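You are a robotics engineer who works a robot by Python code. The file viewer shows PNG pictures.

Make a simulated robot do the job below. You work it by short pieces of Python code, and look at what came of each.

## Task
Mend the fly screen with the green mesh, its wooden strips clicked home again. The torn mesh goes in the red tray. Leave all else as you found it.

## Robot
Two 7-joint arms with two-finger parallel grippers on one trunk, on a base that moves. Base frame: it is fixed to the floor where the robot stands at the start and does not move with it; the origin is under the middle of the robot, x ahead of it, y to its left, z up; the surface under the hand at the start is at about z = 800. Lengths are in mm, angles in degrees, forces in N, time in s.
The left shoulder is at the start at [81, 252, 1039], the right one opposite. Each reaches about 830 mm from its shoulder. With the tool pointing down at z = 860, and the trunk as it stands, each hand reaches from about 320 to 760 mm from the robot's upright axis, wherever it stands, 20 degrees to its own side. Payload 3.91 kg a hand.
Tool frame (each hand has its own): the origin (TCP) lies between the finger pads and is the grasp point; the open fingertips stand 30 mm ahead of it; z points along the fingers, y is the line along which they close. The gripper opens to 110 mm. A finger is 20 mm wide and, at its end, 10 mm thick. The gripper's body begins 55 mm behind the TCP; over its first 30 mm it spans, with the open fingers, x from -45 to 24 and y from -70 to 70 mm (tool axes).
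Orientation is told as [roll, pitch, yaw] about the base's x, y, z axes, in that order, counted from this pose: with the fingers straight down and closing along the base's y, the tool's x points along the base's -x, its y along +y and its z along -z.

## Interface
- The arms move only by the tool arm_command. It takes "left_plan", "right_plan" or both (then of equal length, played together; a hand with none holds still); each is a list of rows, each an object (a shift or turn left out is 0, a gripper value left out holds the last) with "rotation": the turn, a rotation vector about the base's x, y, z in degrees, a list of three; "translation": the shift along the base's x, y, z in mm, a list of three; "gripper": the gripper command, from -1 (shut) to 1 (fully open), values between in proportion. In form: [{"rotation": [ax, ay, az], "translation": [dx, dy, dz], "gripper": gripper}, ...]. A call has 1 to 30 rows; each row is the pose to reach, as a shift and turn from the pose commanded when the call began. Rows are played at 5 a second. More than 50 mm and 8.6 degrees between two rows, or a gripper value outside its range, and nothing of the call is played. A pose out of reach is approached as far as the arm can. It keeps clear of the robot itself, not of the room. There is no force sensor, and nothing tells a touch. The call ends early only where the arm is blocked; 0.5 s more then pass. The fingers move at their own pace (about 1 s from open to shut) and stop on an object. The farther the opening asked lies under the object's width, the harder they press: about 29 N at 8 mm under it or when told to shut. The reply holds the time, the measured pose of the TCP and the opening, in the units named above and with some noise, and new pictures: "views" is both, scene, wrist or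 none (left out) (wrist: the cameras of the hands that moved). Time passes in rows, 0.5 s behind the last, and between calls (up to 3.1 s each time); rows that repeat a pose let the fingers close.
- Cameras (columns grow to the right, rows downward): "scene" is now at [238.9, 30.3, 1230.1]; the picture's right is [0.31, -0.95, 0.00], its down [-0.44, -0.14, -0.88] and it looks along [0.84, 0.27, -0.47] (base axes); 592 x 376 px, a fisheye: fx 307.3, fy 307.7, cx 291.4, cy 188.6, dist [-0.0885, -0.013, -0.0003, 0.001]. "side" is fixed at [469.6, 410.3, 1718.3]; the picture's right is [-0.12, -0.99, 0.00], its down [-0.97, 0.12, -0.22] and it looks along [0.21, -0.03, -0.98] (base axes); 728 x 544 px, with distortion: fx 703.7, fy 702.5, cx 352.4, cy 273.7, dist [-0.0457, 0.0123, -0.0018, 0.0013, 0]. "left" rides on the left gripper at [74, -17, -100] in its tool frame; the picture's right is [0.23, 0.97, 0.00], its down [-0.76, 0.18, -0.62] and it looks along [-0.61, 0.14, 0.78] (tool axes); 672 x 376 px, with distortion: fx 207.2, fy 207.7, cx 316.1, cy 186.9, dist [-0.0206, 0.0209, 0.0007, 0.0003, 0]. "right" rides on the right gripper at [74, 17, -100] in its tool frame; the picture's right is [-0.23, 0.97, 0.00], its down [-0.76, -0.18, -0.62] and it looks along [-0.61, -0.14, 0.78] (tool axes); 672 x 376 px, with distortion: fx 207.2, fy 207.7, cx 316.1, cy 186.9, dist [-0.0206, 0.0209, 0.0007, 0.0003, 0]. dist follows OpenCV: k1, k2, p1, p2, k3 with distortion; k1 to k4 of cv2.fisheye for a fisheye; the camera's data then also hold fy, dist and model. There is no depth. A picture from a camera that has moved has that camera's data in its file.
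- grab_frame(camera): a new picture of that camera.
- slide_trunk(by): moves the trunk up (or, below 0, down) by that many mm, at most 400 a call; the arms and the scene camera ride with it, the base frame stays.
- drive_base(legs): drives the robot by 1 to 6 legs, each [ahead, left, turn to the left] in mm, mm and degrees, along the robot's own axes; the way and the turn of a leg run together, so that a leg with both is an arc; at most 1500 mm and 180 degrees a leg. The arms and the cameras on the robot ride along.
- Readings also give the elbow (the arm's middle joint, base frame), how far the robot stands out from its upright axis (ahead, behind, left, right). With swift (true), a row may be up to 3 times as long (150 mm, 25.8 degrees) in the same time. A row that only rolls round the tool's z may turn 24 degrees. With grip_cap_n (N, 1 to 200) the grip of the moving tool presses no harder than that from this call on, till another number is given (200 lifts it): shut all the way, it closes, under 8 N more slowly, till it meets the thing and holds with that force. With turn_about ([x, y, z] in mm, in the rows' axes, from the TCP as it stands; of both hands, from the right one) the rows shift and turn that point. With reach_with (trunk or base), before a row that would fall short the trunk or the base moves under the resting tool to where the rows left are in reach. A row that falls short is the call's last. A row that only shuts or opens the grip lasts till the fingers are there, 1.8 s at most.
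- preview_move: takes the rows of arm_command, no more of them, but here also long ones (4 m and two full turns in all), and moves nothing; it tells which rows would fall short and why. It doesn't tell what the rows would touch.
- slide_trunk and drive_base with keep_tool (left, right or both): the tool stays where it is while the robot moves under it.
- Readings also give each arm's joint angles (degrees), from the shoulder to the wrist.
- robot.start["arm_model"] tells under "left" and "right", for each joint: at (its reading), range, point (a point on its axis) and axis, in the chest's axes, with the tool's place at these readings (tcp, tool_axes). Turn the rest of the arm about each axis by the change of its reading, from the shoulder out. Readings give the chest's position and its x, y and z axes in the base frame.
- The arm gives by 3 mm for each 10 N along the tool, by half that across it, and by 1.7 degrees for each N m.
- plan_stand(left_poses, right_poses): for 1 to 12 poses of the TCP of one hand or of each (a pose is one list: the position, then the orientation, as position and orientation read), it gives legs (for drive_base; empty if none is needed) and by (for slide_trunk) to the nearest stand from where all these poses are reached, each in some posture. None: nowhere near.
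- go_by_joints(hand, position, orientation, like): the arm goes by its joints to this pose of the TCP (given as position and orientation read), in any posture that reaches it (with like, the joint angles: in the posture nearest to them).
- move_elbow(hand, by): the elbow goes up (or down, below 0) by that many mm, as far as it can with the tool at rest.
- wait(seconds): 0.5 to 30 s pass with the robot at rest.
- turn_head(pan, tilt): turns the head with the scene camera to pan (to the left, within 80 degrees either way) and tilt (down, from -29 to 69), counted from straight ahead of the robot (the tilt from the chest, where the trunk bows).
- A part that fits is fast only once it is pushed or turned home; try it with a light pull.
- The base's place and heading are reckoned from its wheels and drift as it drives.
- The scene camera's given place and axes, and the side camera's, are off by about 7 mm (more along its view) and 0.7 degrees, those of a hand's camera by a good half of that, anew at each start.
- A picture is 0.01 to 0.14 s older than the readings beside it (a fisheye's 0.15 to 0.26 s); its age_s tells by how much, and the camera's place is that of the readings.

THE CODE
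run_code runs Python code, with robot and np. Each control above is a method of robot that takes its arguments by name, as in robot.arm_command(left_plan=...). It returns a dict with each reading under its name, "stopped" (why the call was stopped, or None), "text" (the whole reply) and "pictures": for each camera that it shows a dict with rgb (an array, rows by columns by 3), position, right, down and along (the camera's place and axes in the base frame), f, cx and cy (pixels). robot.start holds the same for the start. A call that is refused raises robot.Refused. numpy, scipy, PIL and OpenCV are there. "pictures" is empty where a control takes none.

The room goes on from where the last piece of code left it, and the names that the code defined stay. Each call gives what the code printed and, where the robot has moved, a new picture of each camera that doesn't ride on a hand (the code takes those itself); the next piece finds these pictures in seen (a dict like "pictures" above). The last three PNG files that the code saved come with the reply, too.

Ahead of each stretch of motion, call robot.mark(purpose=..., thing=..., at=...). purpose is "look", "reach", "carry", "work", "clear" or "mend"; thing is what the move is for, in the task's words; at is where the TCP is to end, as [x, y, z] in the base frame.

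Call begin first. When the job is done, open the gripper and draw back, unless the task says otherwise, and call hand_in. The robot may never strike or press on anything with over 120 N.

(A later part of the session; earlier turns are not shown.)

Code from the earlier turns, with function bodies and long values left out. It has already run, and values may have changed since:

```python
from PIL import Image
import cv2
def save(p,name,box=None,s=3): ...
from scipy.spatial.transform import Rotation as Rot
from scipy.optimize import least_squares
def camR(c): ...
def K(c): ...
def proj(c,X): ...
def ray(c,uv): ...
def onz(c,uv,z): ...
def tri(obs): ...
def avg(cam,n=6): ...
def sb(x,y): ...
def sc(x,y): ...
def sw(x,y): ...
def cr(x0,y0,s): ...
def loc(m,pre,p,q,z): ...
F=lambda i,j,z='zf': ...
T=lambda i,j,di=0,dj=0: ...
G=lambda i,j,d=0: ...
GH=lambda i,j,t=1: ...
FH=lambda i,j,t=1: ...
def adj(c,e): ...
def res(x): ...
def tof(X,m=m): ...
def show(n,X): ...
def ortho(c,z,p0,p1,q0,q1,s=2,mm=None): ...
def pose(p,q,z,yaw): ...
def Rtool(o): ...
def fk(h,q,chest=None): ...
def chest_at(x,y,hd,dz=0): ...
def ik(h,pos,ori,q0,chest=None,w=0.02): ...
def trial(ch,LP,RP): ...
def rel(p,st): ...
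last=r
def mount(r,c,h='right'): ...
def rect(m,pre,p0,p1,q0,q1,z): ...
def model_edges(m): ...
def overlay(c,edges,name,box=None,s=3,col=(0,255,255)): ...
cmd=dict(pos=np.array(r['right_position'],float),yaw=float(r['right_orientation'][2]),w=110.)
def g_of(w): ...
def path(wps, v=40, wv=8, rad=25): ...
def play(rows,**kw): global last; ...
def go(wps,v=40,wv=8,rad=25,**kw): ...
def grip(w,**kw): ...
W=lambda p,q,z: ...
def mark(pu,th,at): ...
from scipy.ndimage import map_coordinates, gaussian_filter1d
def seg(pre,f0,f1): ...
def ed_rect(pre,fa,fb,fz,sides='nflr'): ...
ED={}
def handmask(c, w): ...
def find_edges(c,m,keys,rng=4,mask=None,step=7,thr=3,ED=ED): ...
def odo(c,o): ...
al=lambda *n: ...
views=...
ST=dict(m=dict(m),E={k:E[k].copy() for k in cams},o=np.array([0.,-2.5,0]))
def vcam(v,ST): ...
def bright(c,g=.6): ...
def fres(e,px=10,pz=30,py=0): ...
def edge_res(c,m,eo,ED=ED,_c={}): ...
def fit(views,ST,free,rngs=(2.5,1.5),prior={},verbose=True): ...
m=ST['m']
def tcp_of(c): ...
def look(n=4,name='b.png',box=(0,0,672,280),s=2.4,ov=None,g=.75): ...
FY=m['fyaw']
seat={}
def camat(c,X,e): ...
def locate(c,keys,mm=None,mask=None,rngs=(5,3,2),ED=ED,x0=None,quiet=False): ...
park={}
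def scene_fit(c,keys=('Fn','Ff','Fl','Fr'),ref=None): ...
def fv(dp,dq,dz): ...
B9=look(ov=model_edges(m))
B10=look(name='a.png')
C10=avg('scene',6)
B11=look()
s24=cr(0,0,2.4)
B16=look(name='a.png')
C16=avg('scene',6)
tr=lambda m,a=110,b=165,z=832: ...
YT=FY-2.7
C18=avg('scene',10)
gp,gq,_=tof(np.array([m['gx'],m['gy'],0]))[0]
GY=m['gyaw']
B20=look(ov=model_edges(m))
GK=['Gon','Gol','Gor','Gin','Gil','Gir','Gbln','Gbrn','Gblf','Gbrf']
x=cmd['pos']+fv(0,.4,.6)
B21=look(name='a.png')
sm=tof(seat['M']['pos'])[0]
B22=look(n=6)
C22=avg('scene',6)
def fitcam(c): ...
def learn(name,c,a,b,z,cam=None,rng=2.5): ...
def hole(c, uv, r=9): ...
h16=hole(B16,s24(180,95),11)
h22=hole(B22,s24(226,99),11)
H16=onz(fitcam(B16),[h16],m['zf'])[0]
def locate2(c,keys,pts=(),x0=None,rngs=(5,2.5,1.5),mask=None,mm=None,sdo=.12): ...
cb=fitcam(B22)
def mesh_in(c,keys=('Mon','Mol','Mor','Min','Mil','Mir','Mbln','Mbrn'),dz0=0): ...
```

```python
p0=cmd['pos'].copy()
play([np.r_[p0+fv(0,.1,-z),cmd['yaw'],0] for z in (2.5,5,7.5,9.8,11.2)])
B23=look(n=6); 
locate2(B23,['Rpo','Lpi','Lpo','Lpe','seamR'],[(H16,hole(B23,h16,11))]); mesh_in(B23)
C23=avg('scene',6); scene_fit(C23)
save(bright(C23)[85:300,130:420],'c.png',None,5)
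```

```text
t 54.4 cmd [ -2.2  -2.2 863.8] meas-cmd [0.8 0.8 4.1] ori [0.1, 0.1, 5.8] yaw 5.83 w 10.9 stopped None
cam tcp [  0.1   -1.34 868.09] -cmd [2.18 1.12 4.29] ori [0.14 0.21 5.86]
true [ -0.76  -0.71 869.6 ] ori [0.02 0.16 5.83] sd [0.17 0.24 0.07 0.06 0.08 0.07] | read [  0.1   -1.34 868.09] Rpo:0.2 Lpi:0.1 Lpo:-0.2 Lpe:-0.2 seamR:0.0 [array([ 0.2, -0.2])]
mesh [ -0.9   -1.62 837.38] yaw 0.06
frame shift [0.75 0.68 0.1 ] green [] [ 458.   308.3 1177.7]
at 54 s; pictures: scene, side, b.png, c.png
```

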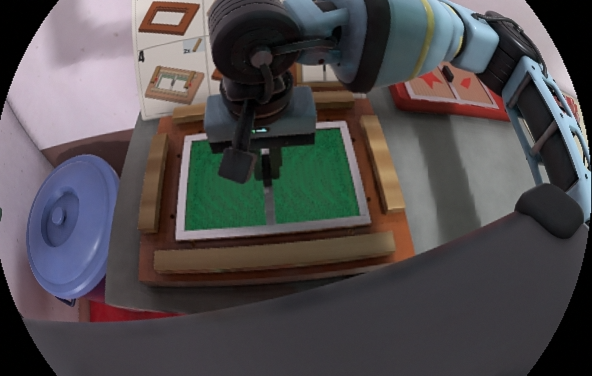

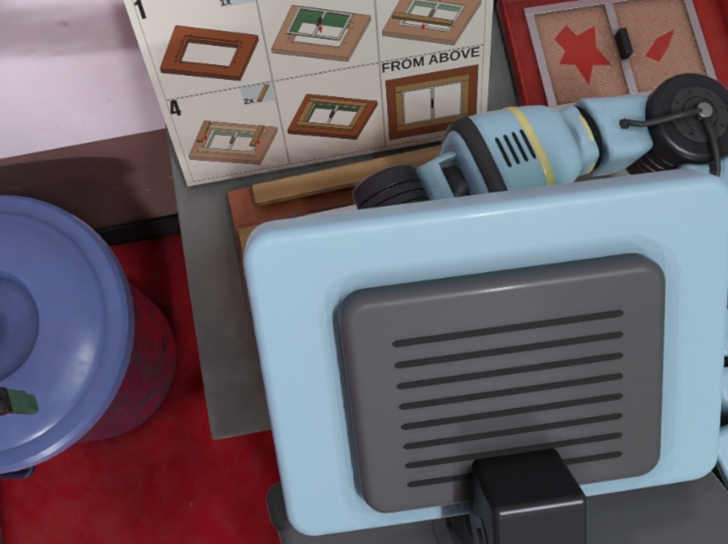

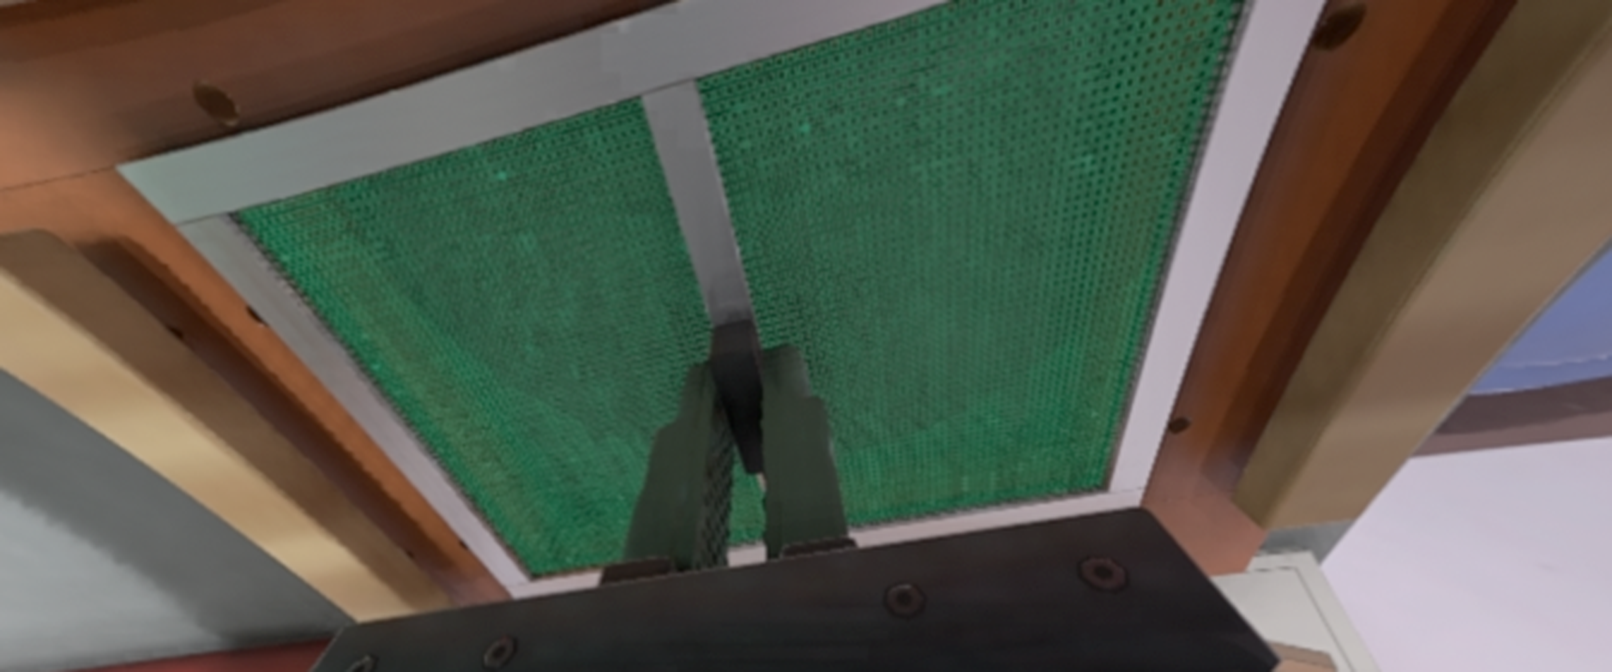

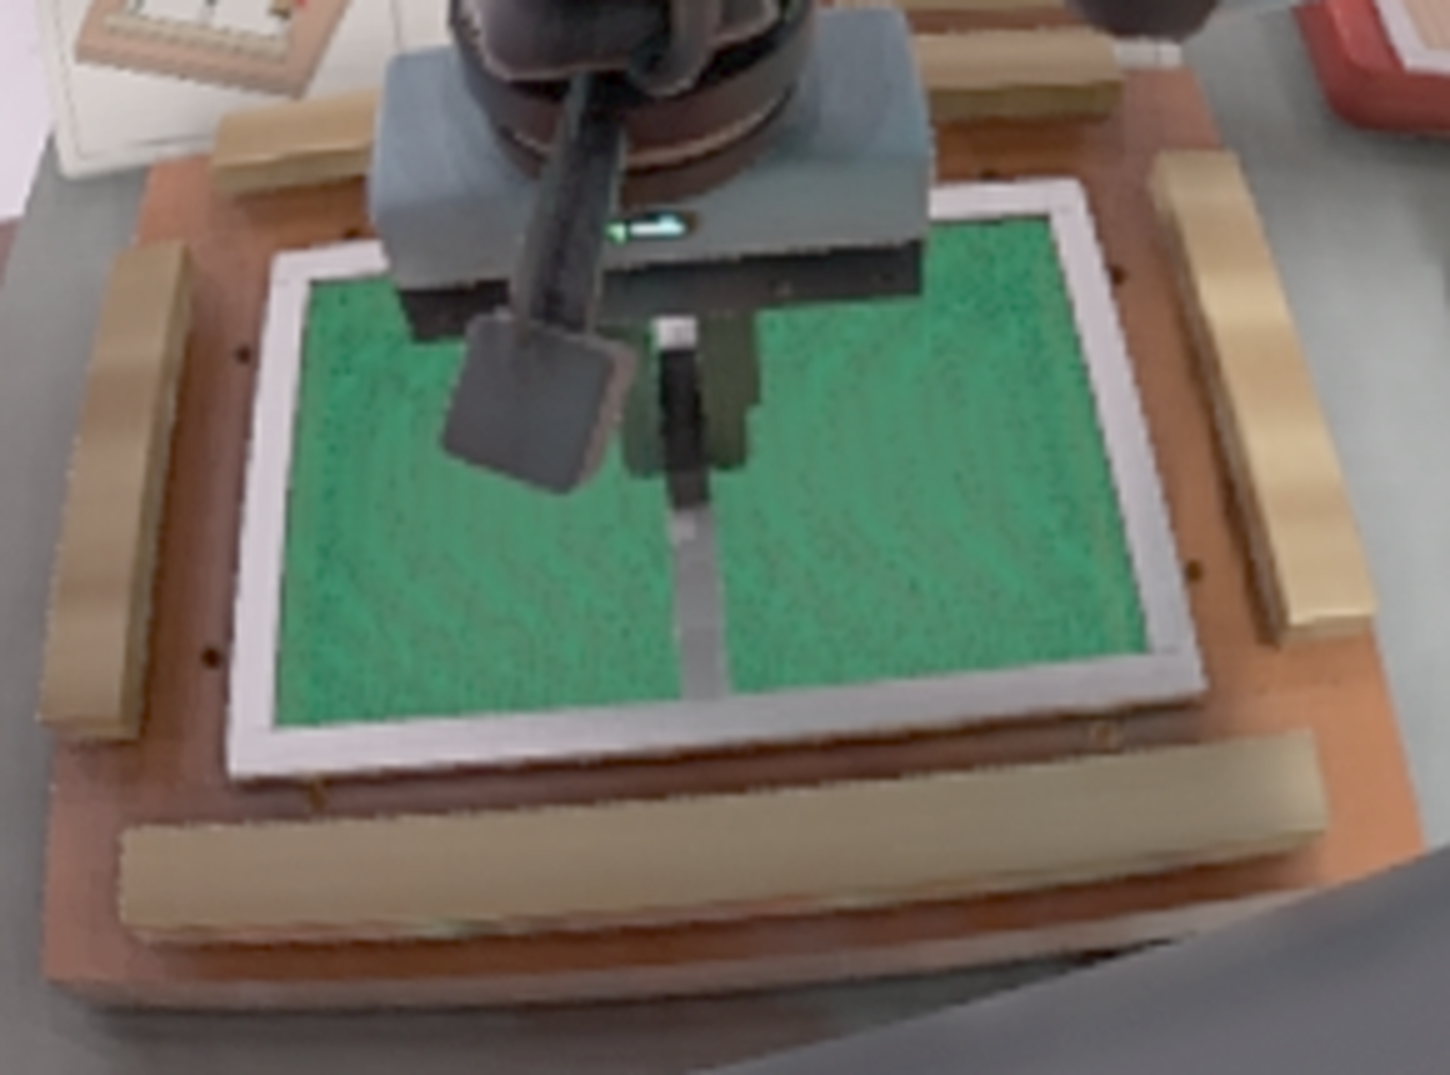

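```python
def body_fit(c,segs,x0,cam=None,rngs=(3,2,1.5),mask=None,prior=(5,5,5,2,2,2),step=5,name=''):
    # segs: dict name->(a,b) in the body's axes; x = p,q,z,roll(about p),pitch(about q),yaw in frame axes
    cc=dict(cam or fitcam(c)); cc['rgb']=bright(c,.75)
    if mask is None and cam is None: mask=handmask(c,c['w'])
    Z=Rot.from_euler('z',FY,degrees=True).as_matrix()
    def mk(x): return dict(R=Z@Rot.from_euler('xyz',x[3:],degrees=True).as_matrix(),t=W(*x[:3]))
    E_={k:(lambda mm,ab=np.array(ab,float):ab@mm['R'].T+mm['t']) for k,ab in segs.items()}
    x0=np.array(x0,float); x=x0.copy()
    for rng in rngs:
        eo=find_edges(cc,mk(x),list(segs),rng,mask,step=step,ED=E_)
        def f(x):
            e=edge_res(cc,mk(x),eo,E_); return np.r_[np.sign(e)*np.sqrt(np.log1p((e/.5)**2))*.5,(x-x0)/prior]
        o=least_squares(f,x); x=o.x
    e=edge_res(cc,mk(x),eo,E_); ks=np.array([a[0] for a in eo])
    print(name,x.round(2),'sd',np.sqrt(np.diag(np.linalg.inv(o.jac.T@o.jac))).round(2),' '.join(f'{k}:{np.median(e[ks==k]):.1f}({(ks==k).sum()})' for k in segs if (ks==k).sum()>1))
    return x,[E_[k](mk(x)) for k in segs]
def rsegs(a,b,z=0,pre='',sides='nflr'):
    d=dict(n=[(-a,-b,z),(-a,b,z)],f=[(a,-b,z),(a,b,z)],l=[(-a,b,z),(a,b,z)],r=[(-a,-b,z),(a,-b,z)])
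    return {pre+k:d[k] for k in sides}
MS={**rsegs(85,125,0,'o','nlr'),**rsegs(73,113,0,'i','nl'),'bl':[(-72,6,0),(-24,6,0)],'br':[(-72,-6,0),(-24,-6,0)]}
for c,z in((B16,831.3),(B22,841),(B23,837.4)): body_fit(c,MS,[0,-.5,z,0,0,0])
def scam(c):
    # scene camera, re-registered on the frame's outline and holes
    c0=adj(c,ST['E']['scene']+views[3]['e']); cb=dict(c0); cb['rgb']=bright(c,.75); e=np.zeros(6)
    for rng in(3,1.5):
        eo=find_edges(adj(cb,e),m,['Fn','Ff','Fl','Fr'],rng,step=4)
        def f(e):
            r=edge_res(adj(c0,e),m,eo); return np.r_[np.sign(r)*np.sqrt(np.log1p((r/.4)**2))*.5,e/[.7,.7,.7,.15,.15,.15]]
        e=least_squares(f,e).x
    return adj(c0,e)
MS2={**rsegs(85,125,0,'o','lrf'),**rsegs(73,113,0,'i','n')}
for c,z in((C16,831.3),(C22,841),(C23,837.4)): body_fit(c,MS2,[0,-.5,z,0,0,0],cam=scam(c))
```

```text
[  0.33  -0.65 831.24   0.32   0.     0.  ] sd [0.07 0.14 0.11 0.08 0.13 0.06] on:-0.5(39) ol:0.0(40) or:0.0(42) in:0.4(53) il:-0.0(39) bl:0.2(17) br:-0.3(17)
 [  0.29  -0.5  841.     0.17  -0.26  -0.04] sd [0.06 0.16 0.1  0.09 0.12 0.05] on:0.1(39) ol:0.0(40) or:0.0(42) in:-0.2(53) il:-0.1(39) bl:0.7(18) br:-0.4(17)
 [ -0.45  -0.95 837.21  -0.14  -0.08   0.04] sd [0.06 0.15 0.1  0.08 0.12 0.05] on:0.1(39) ol:0.0(40) or:-0.0(42) in:-0.1(53) il:-0.1(39) bl:0.8(18) br:-0.3(17)
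 [  0.2   -0.59 830.25   0.04  -0.1    0.01] sd [0.46 0.46 0.68 0.56 0.34 0.27] ol:-0.0(20) or:0.0(20) of:-0.0(17) in:0.0(32)
 [ -0.14  -1.39 842.68   0.2   -0.1    0.06] sd [0.43 0.46 0.63 0.55 0.35 0.26] ol:0.0(20) or:-0.0(20) of:-0.0(17) in:-0.0(33)
 [ -0.99  -1.48 836.94  -0.07  -0.17   0.16] sd [0.43 0.45 0.65 0.54 0.36 0.26] ol:0.0(20) or:0.0(20) of:-0.0(16) in:-0.0(33)
at 54 s; pictures: none, as the robot has not moved
```

```python
mark('mend','green mesh',W(0,0,864))
p0=cmd['pos'].copy()
play([np.r_[p0+fv(*d),cmd['yaw'],0] for d in ((0,0,3),(.3,.2,5),(.7,.6,5))])
B24=look(n=6); 
locate2(B24,['Rpo','Lpi','Lpo','Lpe','seamR'],[(H16,hole(B24,(h16+h22)/2,11))]); 
x,_=body_fit(B24,MS,[0,-.5,B24['fit'][2]-32.4,0,0,0])
C24=avg('scene',6); body_fit(C24,MS2,x,cam=scam(C24));
```

```text
t 55.4 cmd [ -1.5  -1.6 868.8] meas-cmd [ 0.3  0.8 -2.1] ori [0.2, 0.0, 5.8] yaw 5.83 w 10.9 stopped None
cam tcp [  0.68  -0.24 866.78] -cmd [ 2.01  1.6  -2.02] ori [0.24 0.04 5.82]
true [  0.37   0.35 868.19] ori [0.12 0.05 5.8 ] sd [0.17 0.23 0.07 0.06 0.08 0.07] | read [  0.68  -0.24 866.78] Rpo:0.1 Lpi:0.0 Lpo:-0.1 Lpe:-0.2 seamR:-0.3 [array([ 0.1, -0. ])]
 [ -0.1    0.09 835.85  -0.13  -0.22  -0.11] sd [0.1  0.17 0.1  0.09 0.12 0.07] on:0.0(38) ol:0.1(40) or:0.0(42) in:-1.5(8) il:-0.0(39) bl:0.7(18) br:-0.4(18)
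 [ -0.01  -0.63 835.82  -0.41  -0.03   0.04] sd [0.43 0.45 0.66 0.53 0.35 0.26] ol:-0.0(20) or:0.0(20) of:0.0(17) in:0.0(33)
at 55 s; pictures: scene, side, b.png
```

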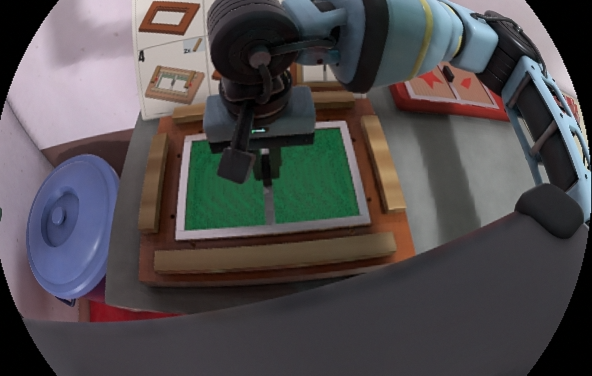

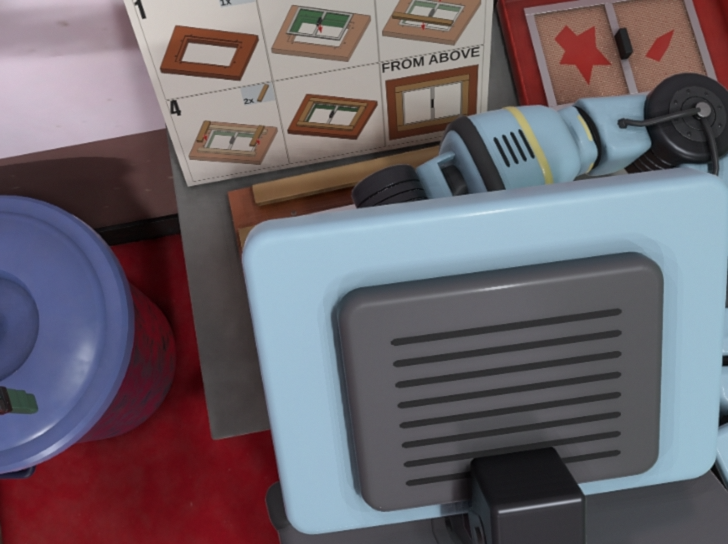

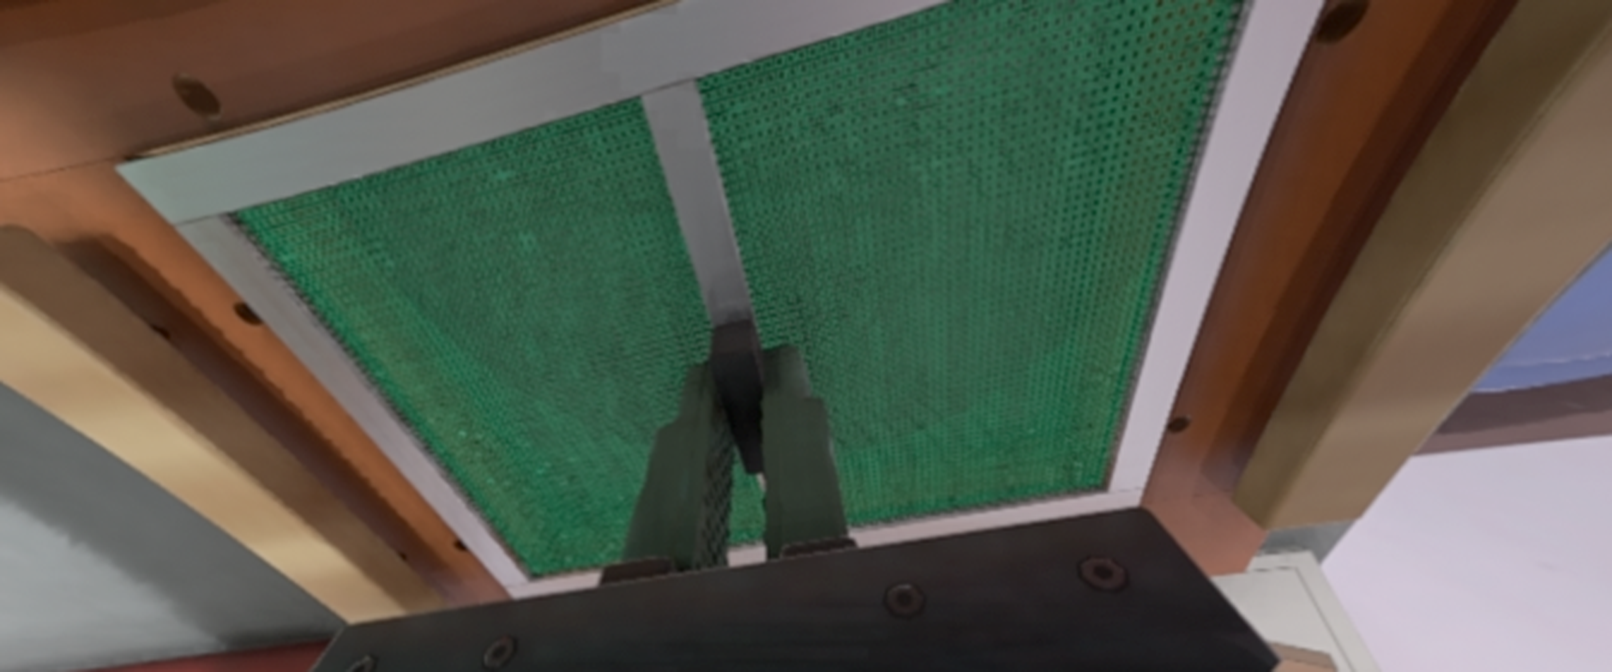

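```python
mark('carry','green mesh',W(0,0,863.5))
p0=cmd['pos'].copy()
play([np.r_[p0+fv(*d),cmd['yaw'],0] for d in ((0,0,-2),(.1,-.1,-4.3),(.2,-.2,-6.3))])
B25=look(n=6); 
locate2(B25,['Rpo','Lpi','Lpo','Lpe','seamR'],[(H16,hole(B25,h16,11))]); 
x,_=body_fit(B25,MS,[0,-.5,B25['fit'][2]-32.4,0,0,0])
C25=avg('scene',6); body_fit(C25,MS2,x,cam=scam(C25));
```

```text
t 56.1 cmd [ -1.3  -1.8 862.5] meas-cmd [ 2.   1.7 -0.1] ori [0.2, 0.1, 5.7] yaw 5.83 w 10.9 stopped None
cam tcp [  1.    -0.62 861.93] -cmd [ 2.15  1.43 -0.57] ori [0.14 0.18 5.71]
true [  1.14   0.25 863.54] ori [0.08 0.18 5.72] sd [0.15 0.22 0.06 0.05 0.07 0.06] | read [  1.    -0.62 861.93] Rpo:0.0 Lpi:0.0 Lpo:-0.0 Lpe:-0.1 seamR:-0.1 [array([ 0.1, -0. ])]
 [  0.44  -0.04 831.11  -0.06  -0.05  -0.1 ] sd [0.09 0.16 0.1  0.08 0.12 0.07] on:0.0(38) ol:0.1(40) or:0.0(43) in:-1.4(4) il:-0.1(39) bl:0.9(18) br:-0.2(18)
 [  0.48  -0.41 832.31  -0.06  -0.23   0.12] sd [0.44 0.46 0.67 0.55 0.35 0.26] ol:0.0(20) or:0.0(20) of:-0.1(16) in:0.0(33)
at 56 s; pictures: scene, side, b.png
```

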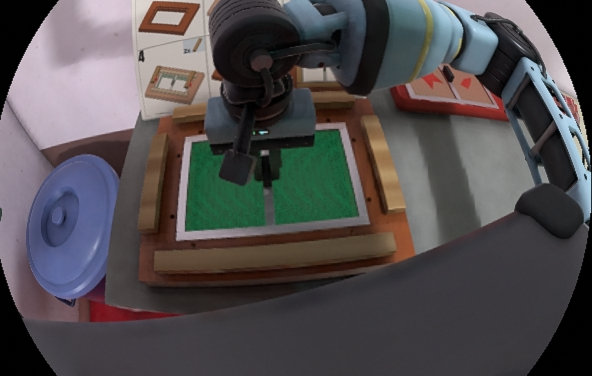

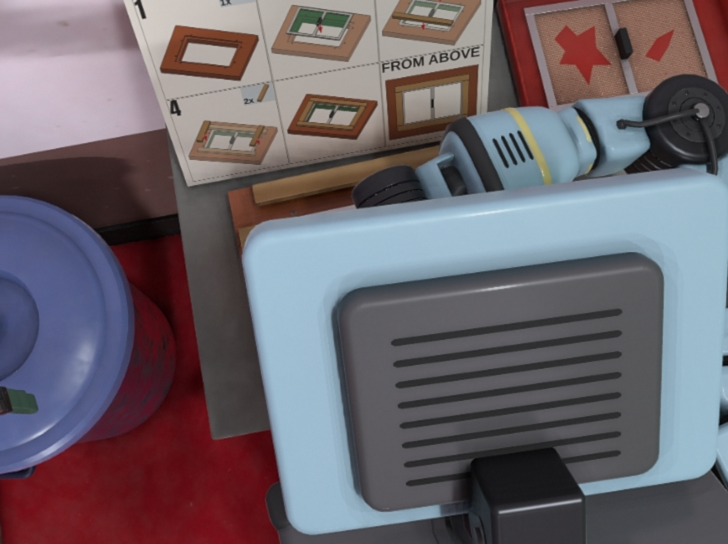

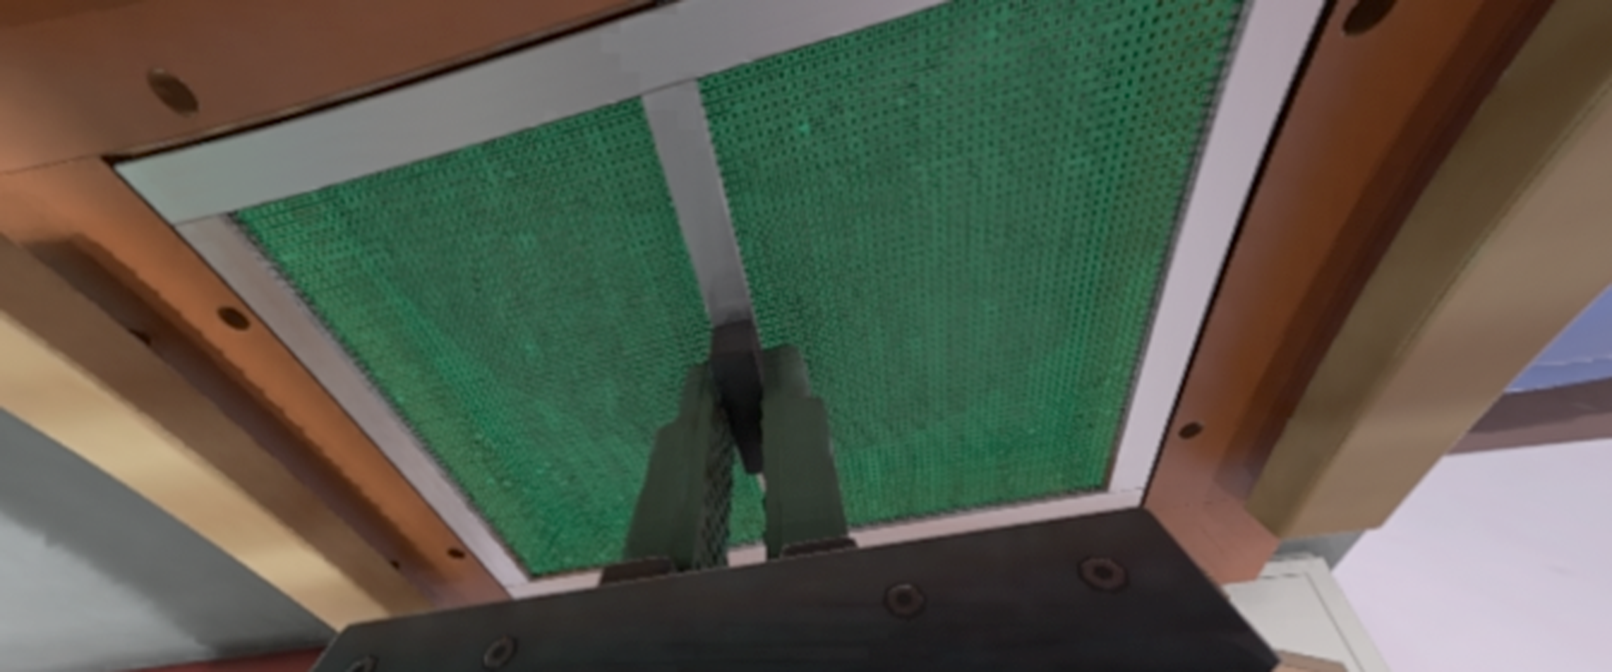

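```python
mark('clear','green mesh',W(0,0,903))
grip(36)
B26=look(n=6,name='a.png')
hs=[((-92,-100),s24(174,92),11),((-49.5,-132),s24(233,318),7),((49.5,-132),s24(456,553),4),((49.5,132),s24(1190,430),5)]
locate2(B26,['Rpo','Lpi','Lpo','Lpe','seamR'],[(H16,hole(B26,s24(174,92),11))]); 
xg,_=body_fit(B26,MS,[0,0,831.2,0,0,0])
for c in (B16,B26): print(tof(onz(fitcam(c),[hole(c,u,r) for _,u,r in hs],m['zf'])))
pf=tof(park['F']['pos'])[0]; YL=park['F']['yaw']
mark('reach','far long wooden strip',W(120,0,872))
go([(W(-1.3,-1.8,903),FY,36),(W(8,-1.8,905),FY-4,38),(W(pf[0],pf[1],903),YL,44),(W(pf[0],pf[1],872.9),YL,44)],v=45,wv=8.2,rad=18)
B27=look(n=6); C27=avg('scene',8)
```

```text
t 56.9 cmd [ -1.3  -1.8 862.5] meas-cmd [ 0.7  1.6 -1.2] ori [0.2, 0.1, 5.7] yaw 5.83 w 36.1 stopped None
cam tcp [  0.81  -0.37 860.52] -cmd [ 1.94  1.66 -1.98] ori [0.23 0.17 5.62]
true [  1.04   0.11 862.44] ori [0.11 0.19 5.69] sd [0.16 0.22 0.07 0.06 0.07 0.07] | read [  0.81  -0.37 860.52] Rpo:0.0 Lpi:-0.0 Lpo:-0.0 Lpe:-0.3 seamR:0.1 [array([0., 0.])]
 [  0.37  -0.11 831.11  -0.05  -0.04  -0.12] sd [0.1  0.16 0.11 0.08 0.13 0.07] on:0.0(38) ol:0.1(40) or:0.0(41) in:-1.4(5) il:-0.1(39) bl:0.8(18) br:-0.3(18)
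[[ -92.06 -100.03  831.39]
 [ -50.28 -131.26  831.39]
 [  48.37 -130.    831.39]
 [  50.59  132.05  831.39]]
[[ -92.07 -100.02  831.39]
 [ -50.23 -132.43  831.39]
 [  48.39 -130.11  831.39]
 [  50.8   131.91  831.39]]
t 60.7 cmd [116.8  -0.7 872.9] meas-cmd [ 1.2  0.8 -2.4] ori [-0.1, -0.1, -83.9] yaw -83.92 w 43.2 stopped None
cam tcp [118.06  -0.49 872.14] -cmd [ 1.21  0.34 -0.76] ori [ -0.1   -0.17 -83.74]
at 61 s; pictures: scene, side, a.png, b.png
```

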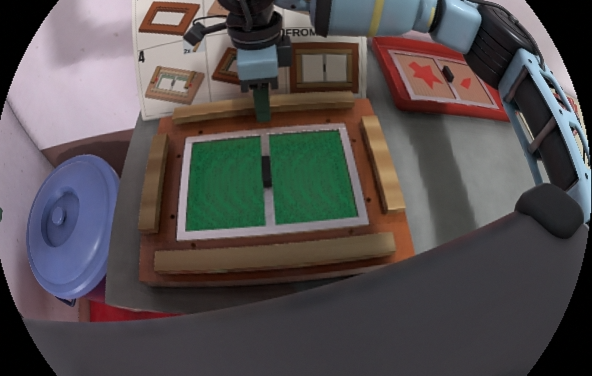

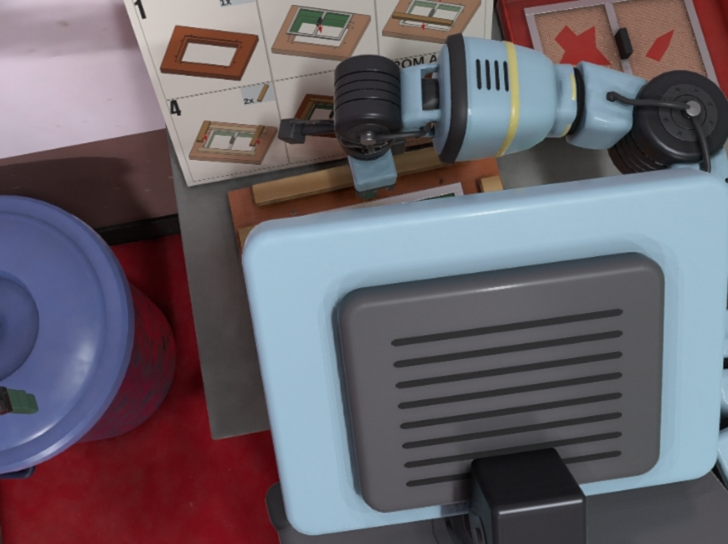

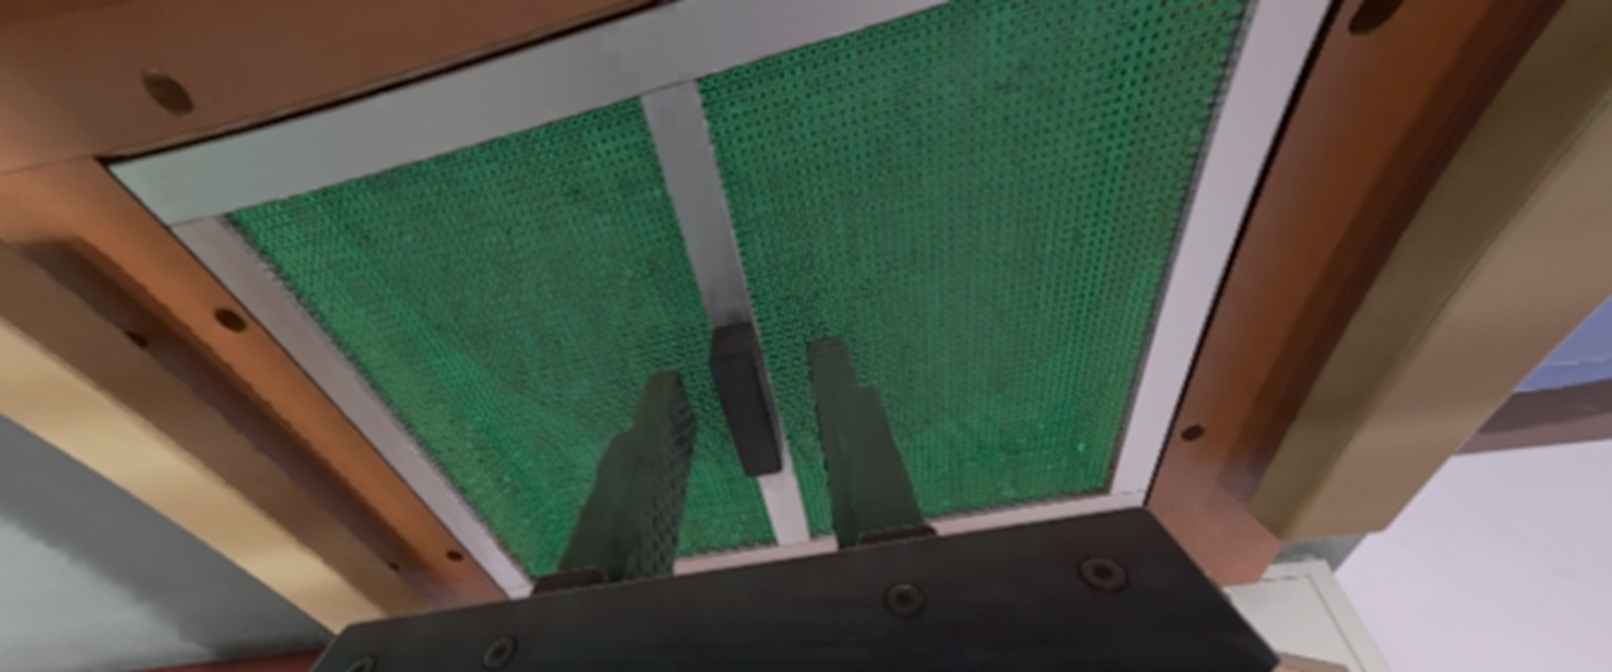

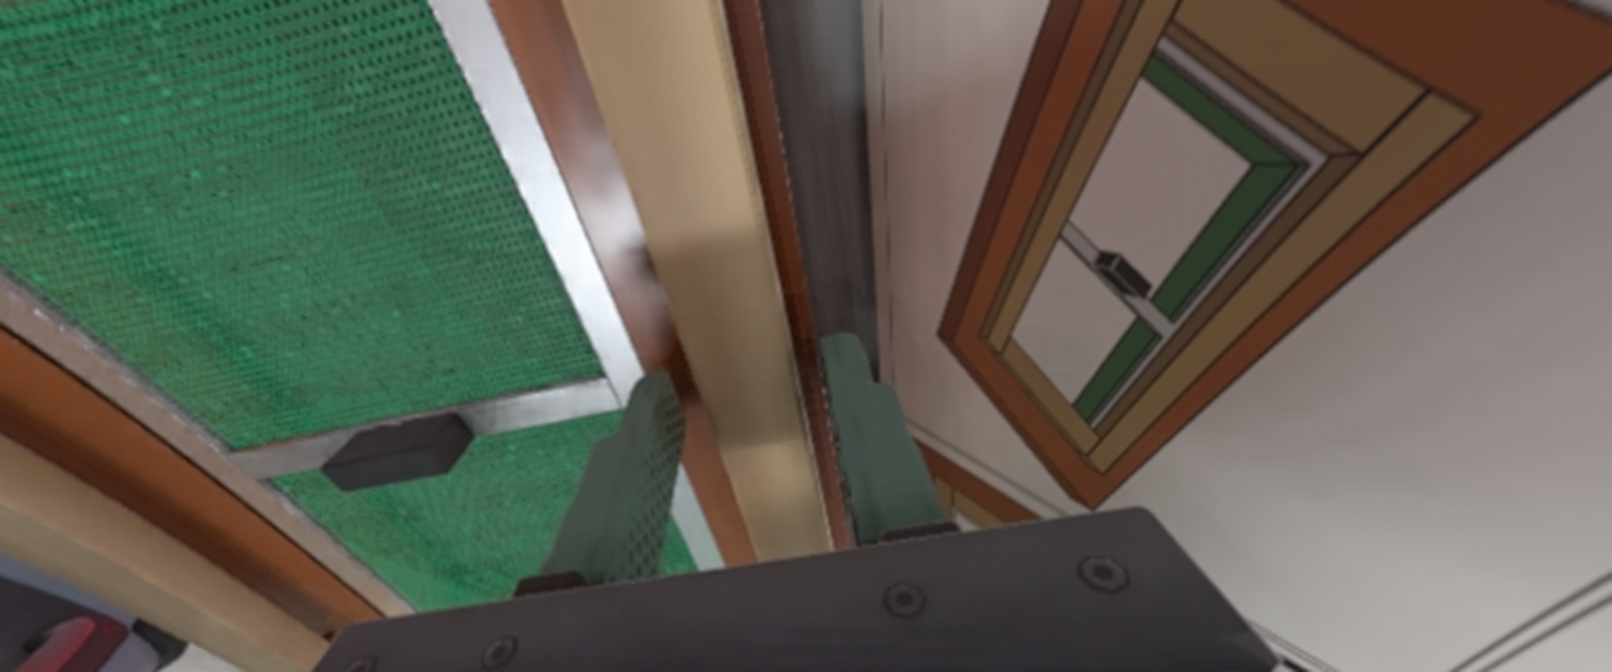

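```python
def sheet_pt(k,q,z): 
    p=k[0]+k[1]*q+k[2]*(z-880); a=np.radians(FY)
    return np.c_[m['fx']+p*np.cos(a)-q*np.sin(a),m['fy']+p*np.sin(a)+q*np.cos(a),z]
ksh=np.array([205,.028,.55]); qs=np.arange(75,-110,-.33); zs=np.arange(935,810,-.3); Qg,Zg=np.meshgrid(qs,zs)
def rectify(c,x):
    cc=camat(c,x[:3],x[3:]); X=sheet_pt(ksh,Qg.ravel(),Zg.ravel()); uv=proj(cc,X).astype(np.float32)
    Y=(X-cc['position'])@camR(cc).T; bad=np.hypot(Y[:,0],Y[:,1])>1.9*Y[:,2]; uv[bad]=-50
    u,v=uv[:,0].reshape(Qg.shape),uv[:,1].reshape(Qg.shape)
    g=np.log(cv2.cvtColor(c['rgb'],cv2.COLOR_RGB2GRAY).astype(np.float32)+8)
    ok=cv2.remap(1-handmask(c,46),u,v,cv2.INTER_NEAREST); im=cv2.remap(g,u,v,cv2.INTER_CUBIC,borderMode=cv2.BORDER_REPLICATE)
    im=im-cv2.GaussianBlur(im,(0,0),14)
    return np.clip(128+im*110,0,255).astype(np.uint8),cv2.erode(ok,np.ones((25,25),np.uint8))
def rd(c): return np.r_[c['X'],c['ori']]
MT=dict(p=.33,q=-.65,yaw=0.); MG=dict(p=.4,q=-.1,yaw=-.1)   # torn / green mesh as fitted in the same basis
def mm_of(d): X=W(d['p'],d['q'],0); return {**m,'mx':X[0],'my':X[1],'myaw':FY+d['yaw'],'zm':831.2}
def sheet_ba(cs,meshes,keys):
    global ksh
    xs=[c.get('sfit',rd(c)) for c in cs]
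    for it in range(3):
        R_=[rectify(c,x) for c,x in zip(cs,xs)]
        f0=cv2.goodFeaturesToTrack(R_[0][0],80,.06,12,mask=R_[0][1],blockSize=9); ob=[]
        for i,(c,x) in enumerate(zip(cs,xs)):
            f,s,_=cv2.calcOpticalFlowPyrLK(R_[0][0],R_[i][0],f0,None,winSize=(25,25),maxLevel=2); f=f[:,0]
            ok=(s[:,0]>0)&(R_[i][1][np.clip(f[:,1].astype(int),0,len(zs)-1),np.clip(f[:,0].astype(int),0,len(qs)-1)]>0)
            ob.append((np.where(ok)[0],proj(camat(c,x[:3],x[3:]),sheet_pt(ksh,75-.33*f[ok,0],935-.3*f[ok,1]))))
        eos=[find_edges({**camat(c,x[:3],x[3:]),'rgb':bright(c,.75)},mm_of(d),ks,3 if it==0 else 1.5,handmask(c,c['w']),step=5) for c,x,d,ks in zip(cs,xs,meshes,keys)]
        uv0=proj(camat(cs[0],xs[0][:3],xs[0][3:]),sheet_pt(ksh,75-.33*f0[:,0,0],935-.3*f0[:,0,1]))
        rob=lambda e,s:np.sign(e)*np.sqrt(np.log1p((e/s)**2))
        def f(v):
            k=v[:3]; X=v[3:].reshape(-1,6); cc=[camat(c,x[:3],x[3:]) for c,x in zip(cs,X)]
            o=sheet_pt(k,np.array([0,100,0.]),np.array([880,880,980.])); n=np.cross(o[1]-o[0],o[2]-o[0]); d=ray(cc[0],uv0)
            P_=cc[0]['position']+d*(((o[0]-cc[0]['position'])@n)/(d@n))[:,None]
            r=[rob((proj(cc[i],P_[ob[i][0]])-ob[i][1]).ravel(),.3)*.7 for i in range(1,len(cs))]
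            r+=[rob(edge_res(cc[i],mm_of(meshes[i]),eos[i]),.5)*.5 for i in range(len(cs))]
            r+=[(X[i]-rd(cs[i]))/[1.2,1.2,1.2,.1,.1,.1] for i in range(len(cs))]+[(k-[205,.028,.55])/[5,.02,.05]]
            return np.concatenate(r)
        o=least_squares(f,np.r_[ksh,np.concatenate(xs)],max_nfev=25); ksh=o.x[:3]; xs=list(o.x[3:].reshape(-1,6))
    print('plane',ksh,len(f0))
    for c,x,b,eo,d in zip(cs,xs,ob,eos,meshes):
        c['sfit']=x; c['fit']=x; e=edge_res(fitcam(c),mm_of(d),eo); ks=np.array([a[0] for a in eo])
        print(tof(x[:3])[0].round(2),(x[3:]-[0,0,FY-90]).round(2),'read',tof(c['X'])[0].round(2),len(b[0]),' '.join(f'{k}:{np.median(e[ks==k]):.1f}' for k in sorted(set(ks))))
    Image.fromarray(np.hstack([R_[0][0],R_[-1][0]])).save('a.png')
k1=['Ff','Mbrn','Mbrf','Min']; k2=k1+['Mof','Mif']
FC=[B10,B9,B11,park['F']['pic'],park['F']['open'],B27]; FM=[MT]*5+[MG]; FK=[k1,k1,k1,k2,k2,k2]
sheet_ba(FC,FM,FK)
```

```text
plane [204.47   0.03   0.58] 26
[ 92.    -1.16 862.37] [ 0.07 -0.09  0.24] read [ 91.03  -0.63 862.49] 26 Ff:-0.0 Mbrf:0.6 Mbrn:0.2 Min:0.0
[ 92.63  -2.22 862.25] [-0.01 -0.13 -0.27] read [ 92.4   -1.04 861.86] 24 Ff:-0.0 Mbrn:0.3 Min:0.1
[ 90.3   -0.43 883.39] [-0.01 -0.05  0.27] read [ 89.76   0.45 885.06] 24 Ff:0.1 Mbrf:-0.2 Mbrn:-0.2 Min:-0.1
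[120.09  -1.37 872.13] [ 0.09 -0.    0.31] read [120.56  -1.08 871.45] 15 Ff:-0.2 Mbrf:0.3 Mbrn:0.3 Mif:-0.6 Min:0.2 Mof:0.5
[119.86  -1.11 870.17] [ 0.33 -0.08  0.31] read [119.26  -0.82 870.93] 14 Ff:-0.1 Mbrf:0.2 Mbrn:0.3 Mif:-0.6 Min:0.1 Mof:0.6
[118.35  -2.26 871.41] [-0.19 -0.11  0.35] read [117.87  -1.21 872.14] 15 Ff:0.3 Mbrf:-1.3 Mbrn:-1.1 Mif:-0.8 Min:-0.5 Mof:0.2
at 61 s; pictures: a.png
```

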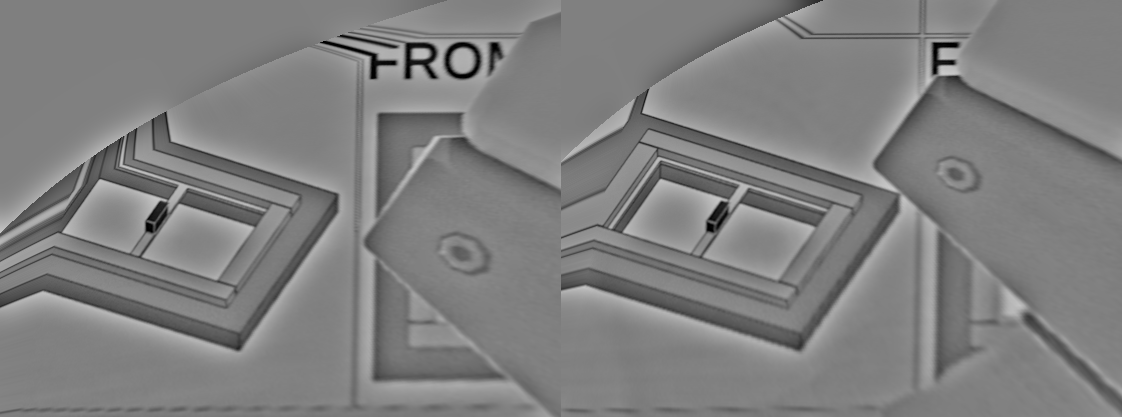

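```python
x=cmd['pos']+fv(1.7,.9,.7)
play([np.r_[x,YL,40],np.r_[x,YL,33],np.r_[x,YL,10],np.r_[x,YL,10]])
B28=look(n=6,name='a.png'); C28=avg('scene',8)
assert 22<last['right_width']<27
mark('carry','far long wooden strip',W(92,0,875.5))
c0=tof(cmd['pos'])[0]
go([(W(c0[0],c0[1],c0[2]+8),YL,10),(W(c0[0]-27.5,c0[1]+.2,c0[2]+8),YL,10),(W(c0[0]-27.5,c0[1]+.2,c0[2]+3),YL,10)],v=12,rad=5)
B29=look(n=6); C29=avg('scene',8)
FC+=[B28,B29]; FM+=[MG,MG]; FK+=[k2,k1]
sheet_ba(FC,FM,FK)
save(np.vstack([bright(C10)[85:165,130:420],bright(C28)[85:165,130:420],bright(C29)[85:165,130:420]]),'a.png',None,5.5)
```

```text
t 61.9 cmd [118.5   0.2 873.6] meas-cmd [ 0.1 -0.6 -2.3] ori [-0.1, -0.1, -83.9] yaw -83.92 w 25.1 stopped None
cam tcp [120.41  -0.28 872.18] -cmd [ 1.93 -0.28 -1.42] ori [ -0.15  -0.03 -83.87]
t 63.6 cmd [ 90.8  -0.3 876.6] meas-cmd [ 1.2 -1.3 -1.9] ori [-0.1, -0.1, -83.9] yaw -83.92 w 25.1 stopped None
cam tcp [ 92.78  -0.2  874.69] -cmd [ 1.93  0.32 -1.91] ori [ -0.15  -0.04 -83.79]
plane [204.49   0.04   0.59] 28
[ 91.98  -0.72 862.46] [ 0.09 -0.07  0.25] read [ 91.03  -0.63 862.49] 28 Ff:-0.1 Mbrf:1.0 Mbrn:0.5 Min:0.1
[ 92.62  -1.79 862.34] [ 0.01 -0.12 -0.25] read [ 92.4   -1.04 861.86] 25 Ff:-0.1 Mbrn:0.7 Min:0.1
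[ 90.3   -0.02 883.48] [ 0.   -0.03  0.28] read [ 89.76   0.45 885.06] 26 Ff:0.0 Mbrf:0.2 Mbrn:0.1 Min:0.0
[120.13  -0.95 872.21] [ 0.1  -0.    0.31] read [120.56  -1.08 871.45] 15 Ff:-0.3 Mbrf:0.7 Mbrn:0.5 Mif:-0.6 Min:0.2 Mof:0.5
[119.86  -0.64 870.29] [ 0.36 -0.07  0.3 ] read [119.26  -0.82 870.93] 14 Ff:-0.1 Mbrf:0.7 Mbrn:-0.2 Mif:-0.5 Min:0.1 Mof:0.7
[118.38  -1.83 871.5 ] [-0.18 -0.1   0.35] read [117.87  -1.21 872.14] 15 Ff:0.2 Mbrf:-0.9 Mbrn:-0.7 Mif:-0.8 Min:-0.5 Mof:0.2
[119.7   -1.02 871.71] [-0.2   0.02  0.28] read [120.22  -1.   872.18] 15 Ff:0.2 Mbrf:-0.5 Mbrn:-0.1 Mif:-0.7 Min:-0.0 Mof:0.2
[ 92.77  -1.7  875.3 ] [-0.2  -0.05  0.39] read [ 92.6   -0.87 874.69] 26 Ff:0.1 Mbrf:-0.9 Mbrn:-1.1 Min:-0.1
at 64 s; pictures: scene, side, b.png, a.png
```

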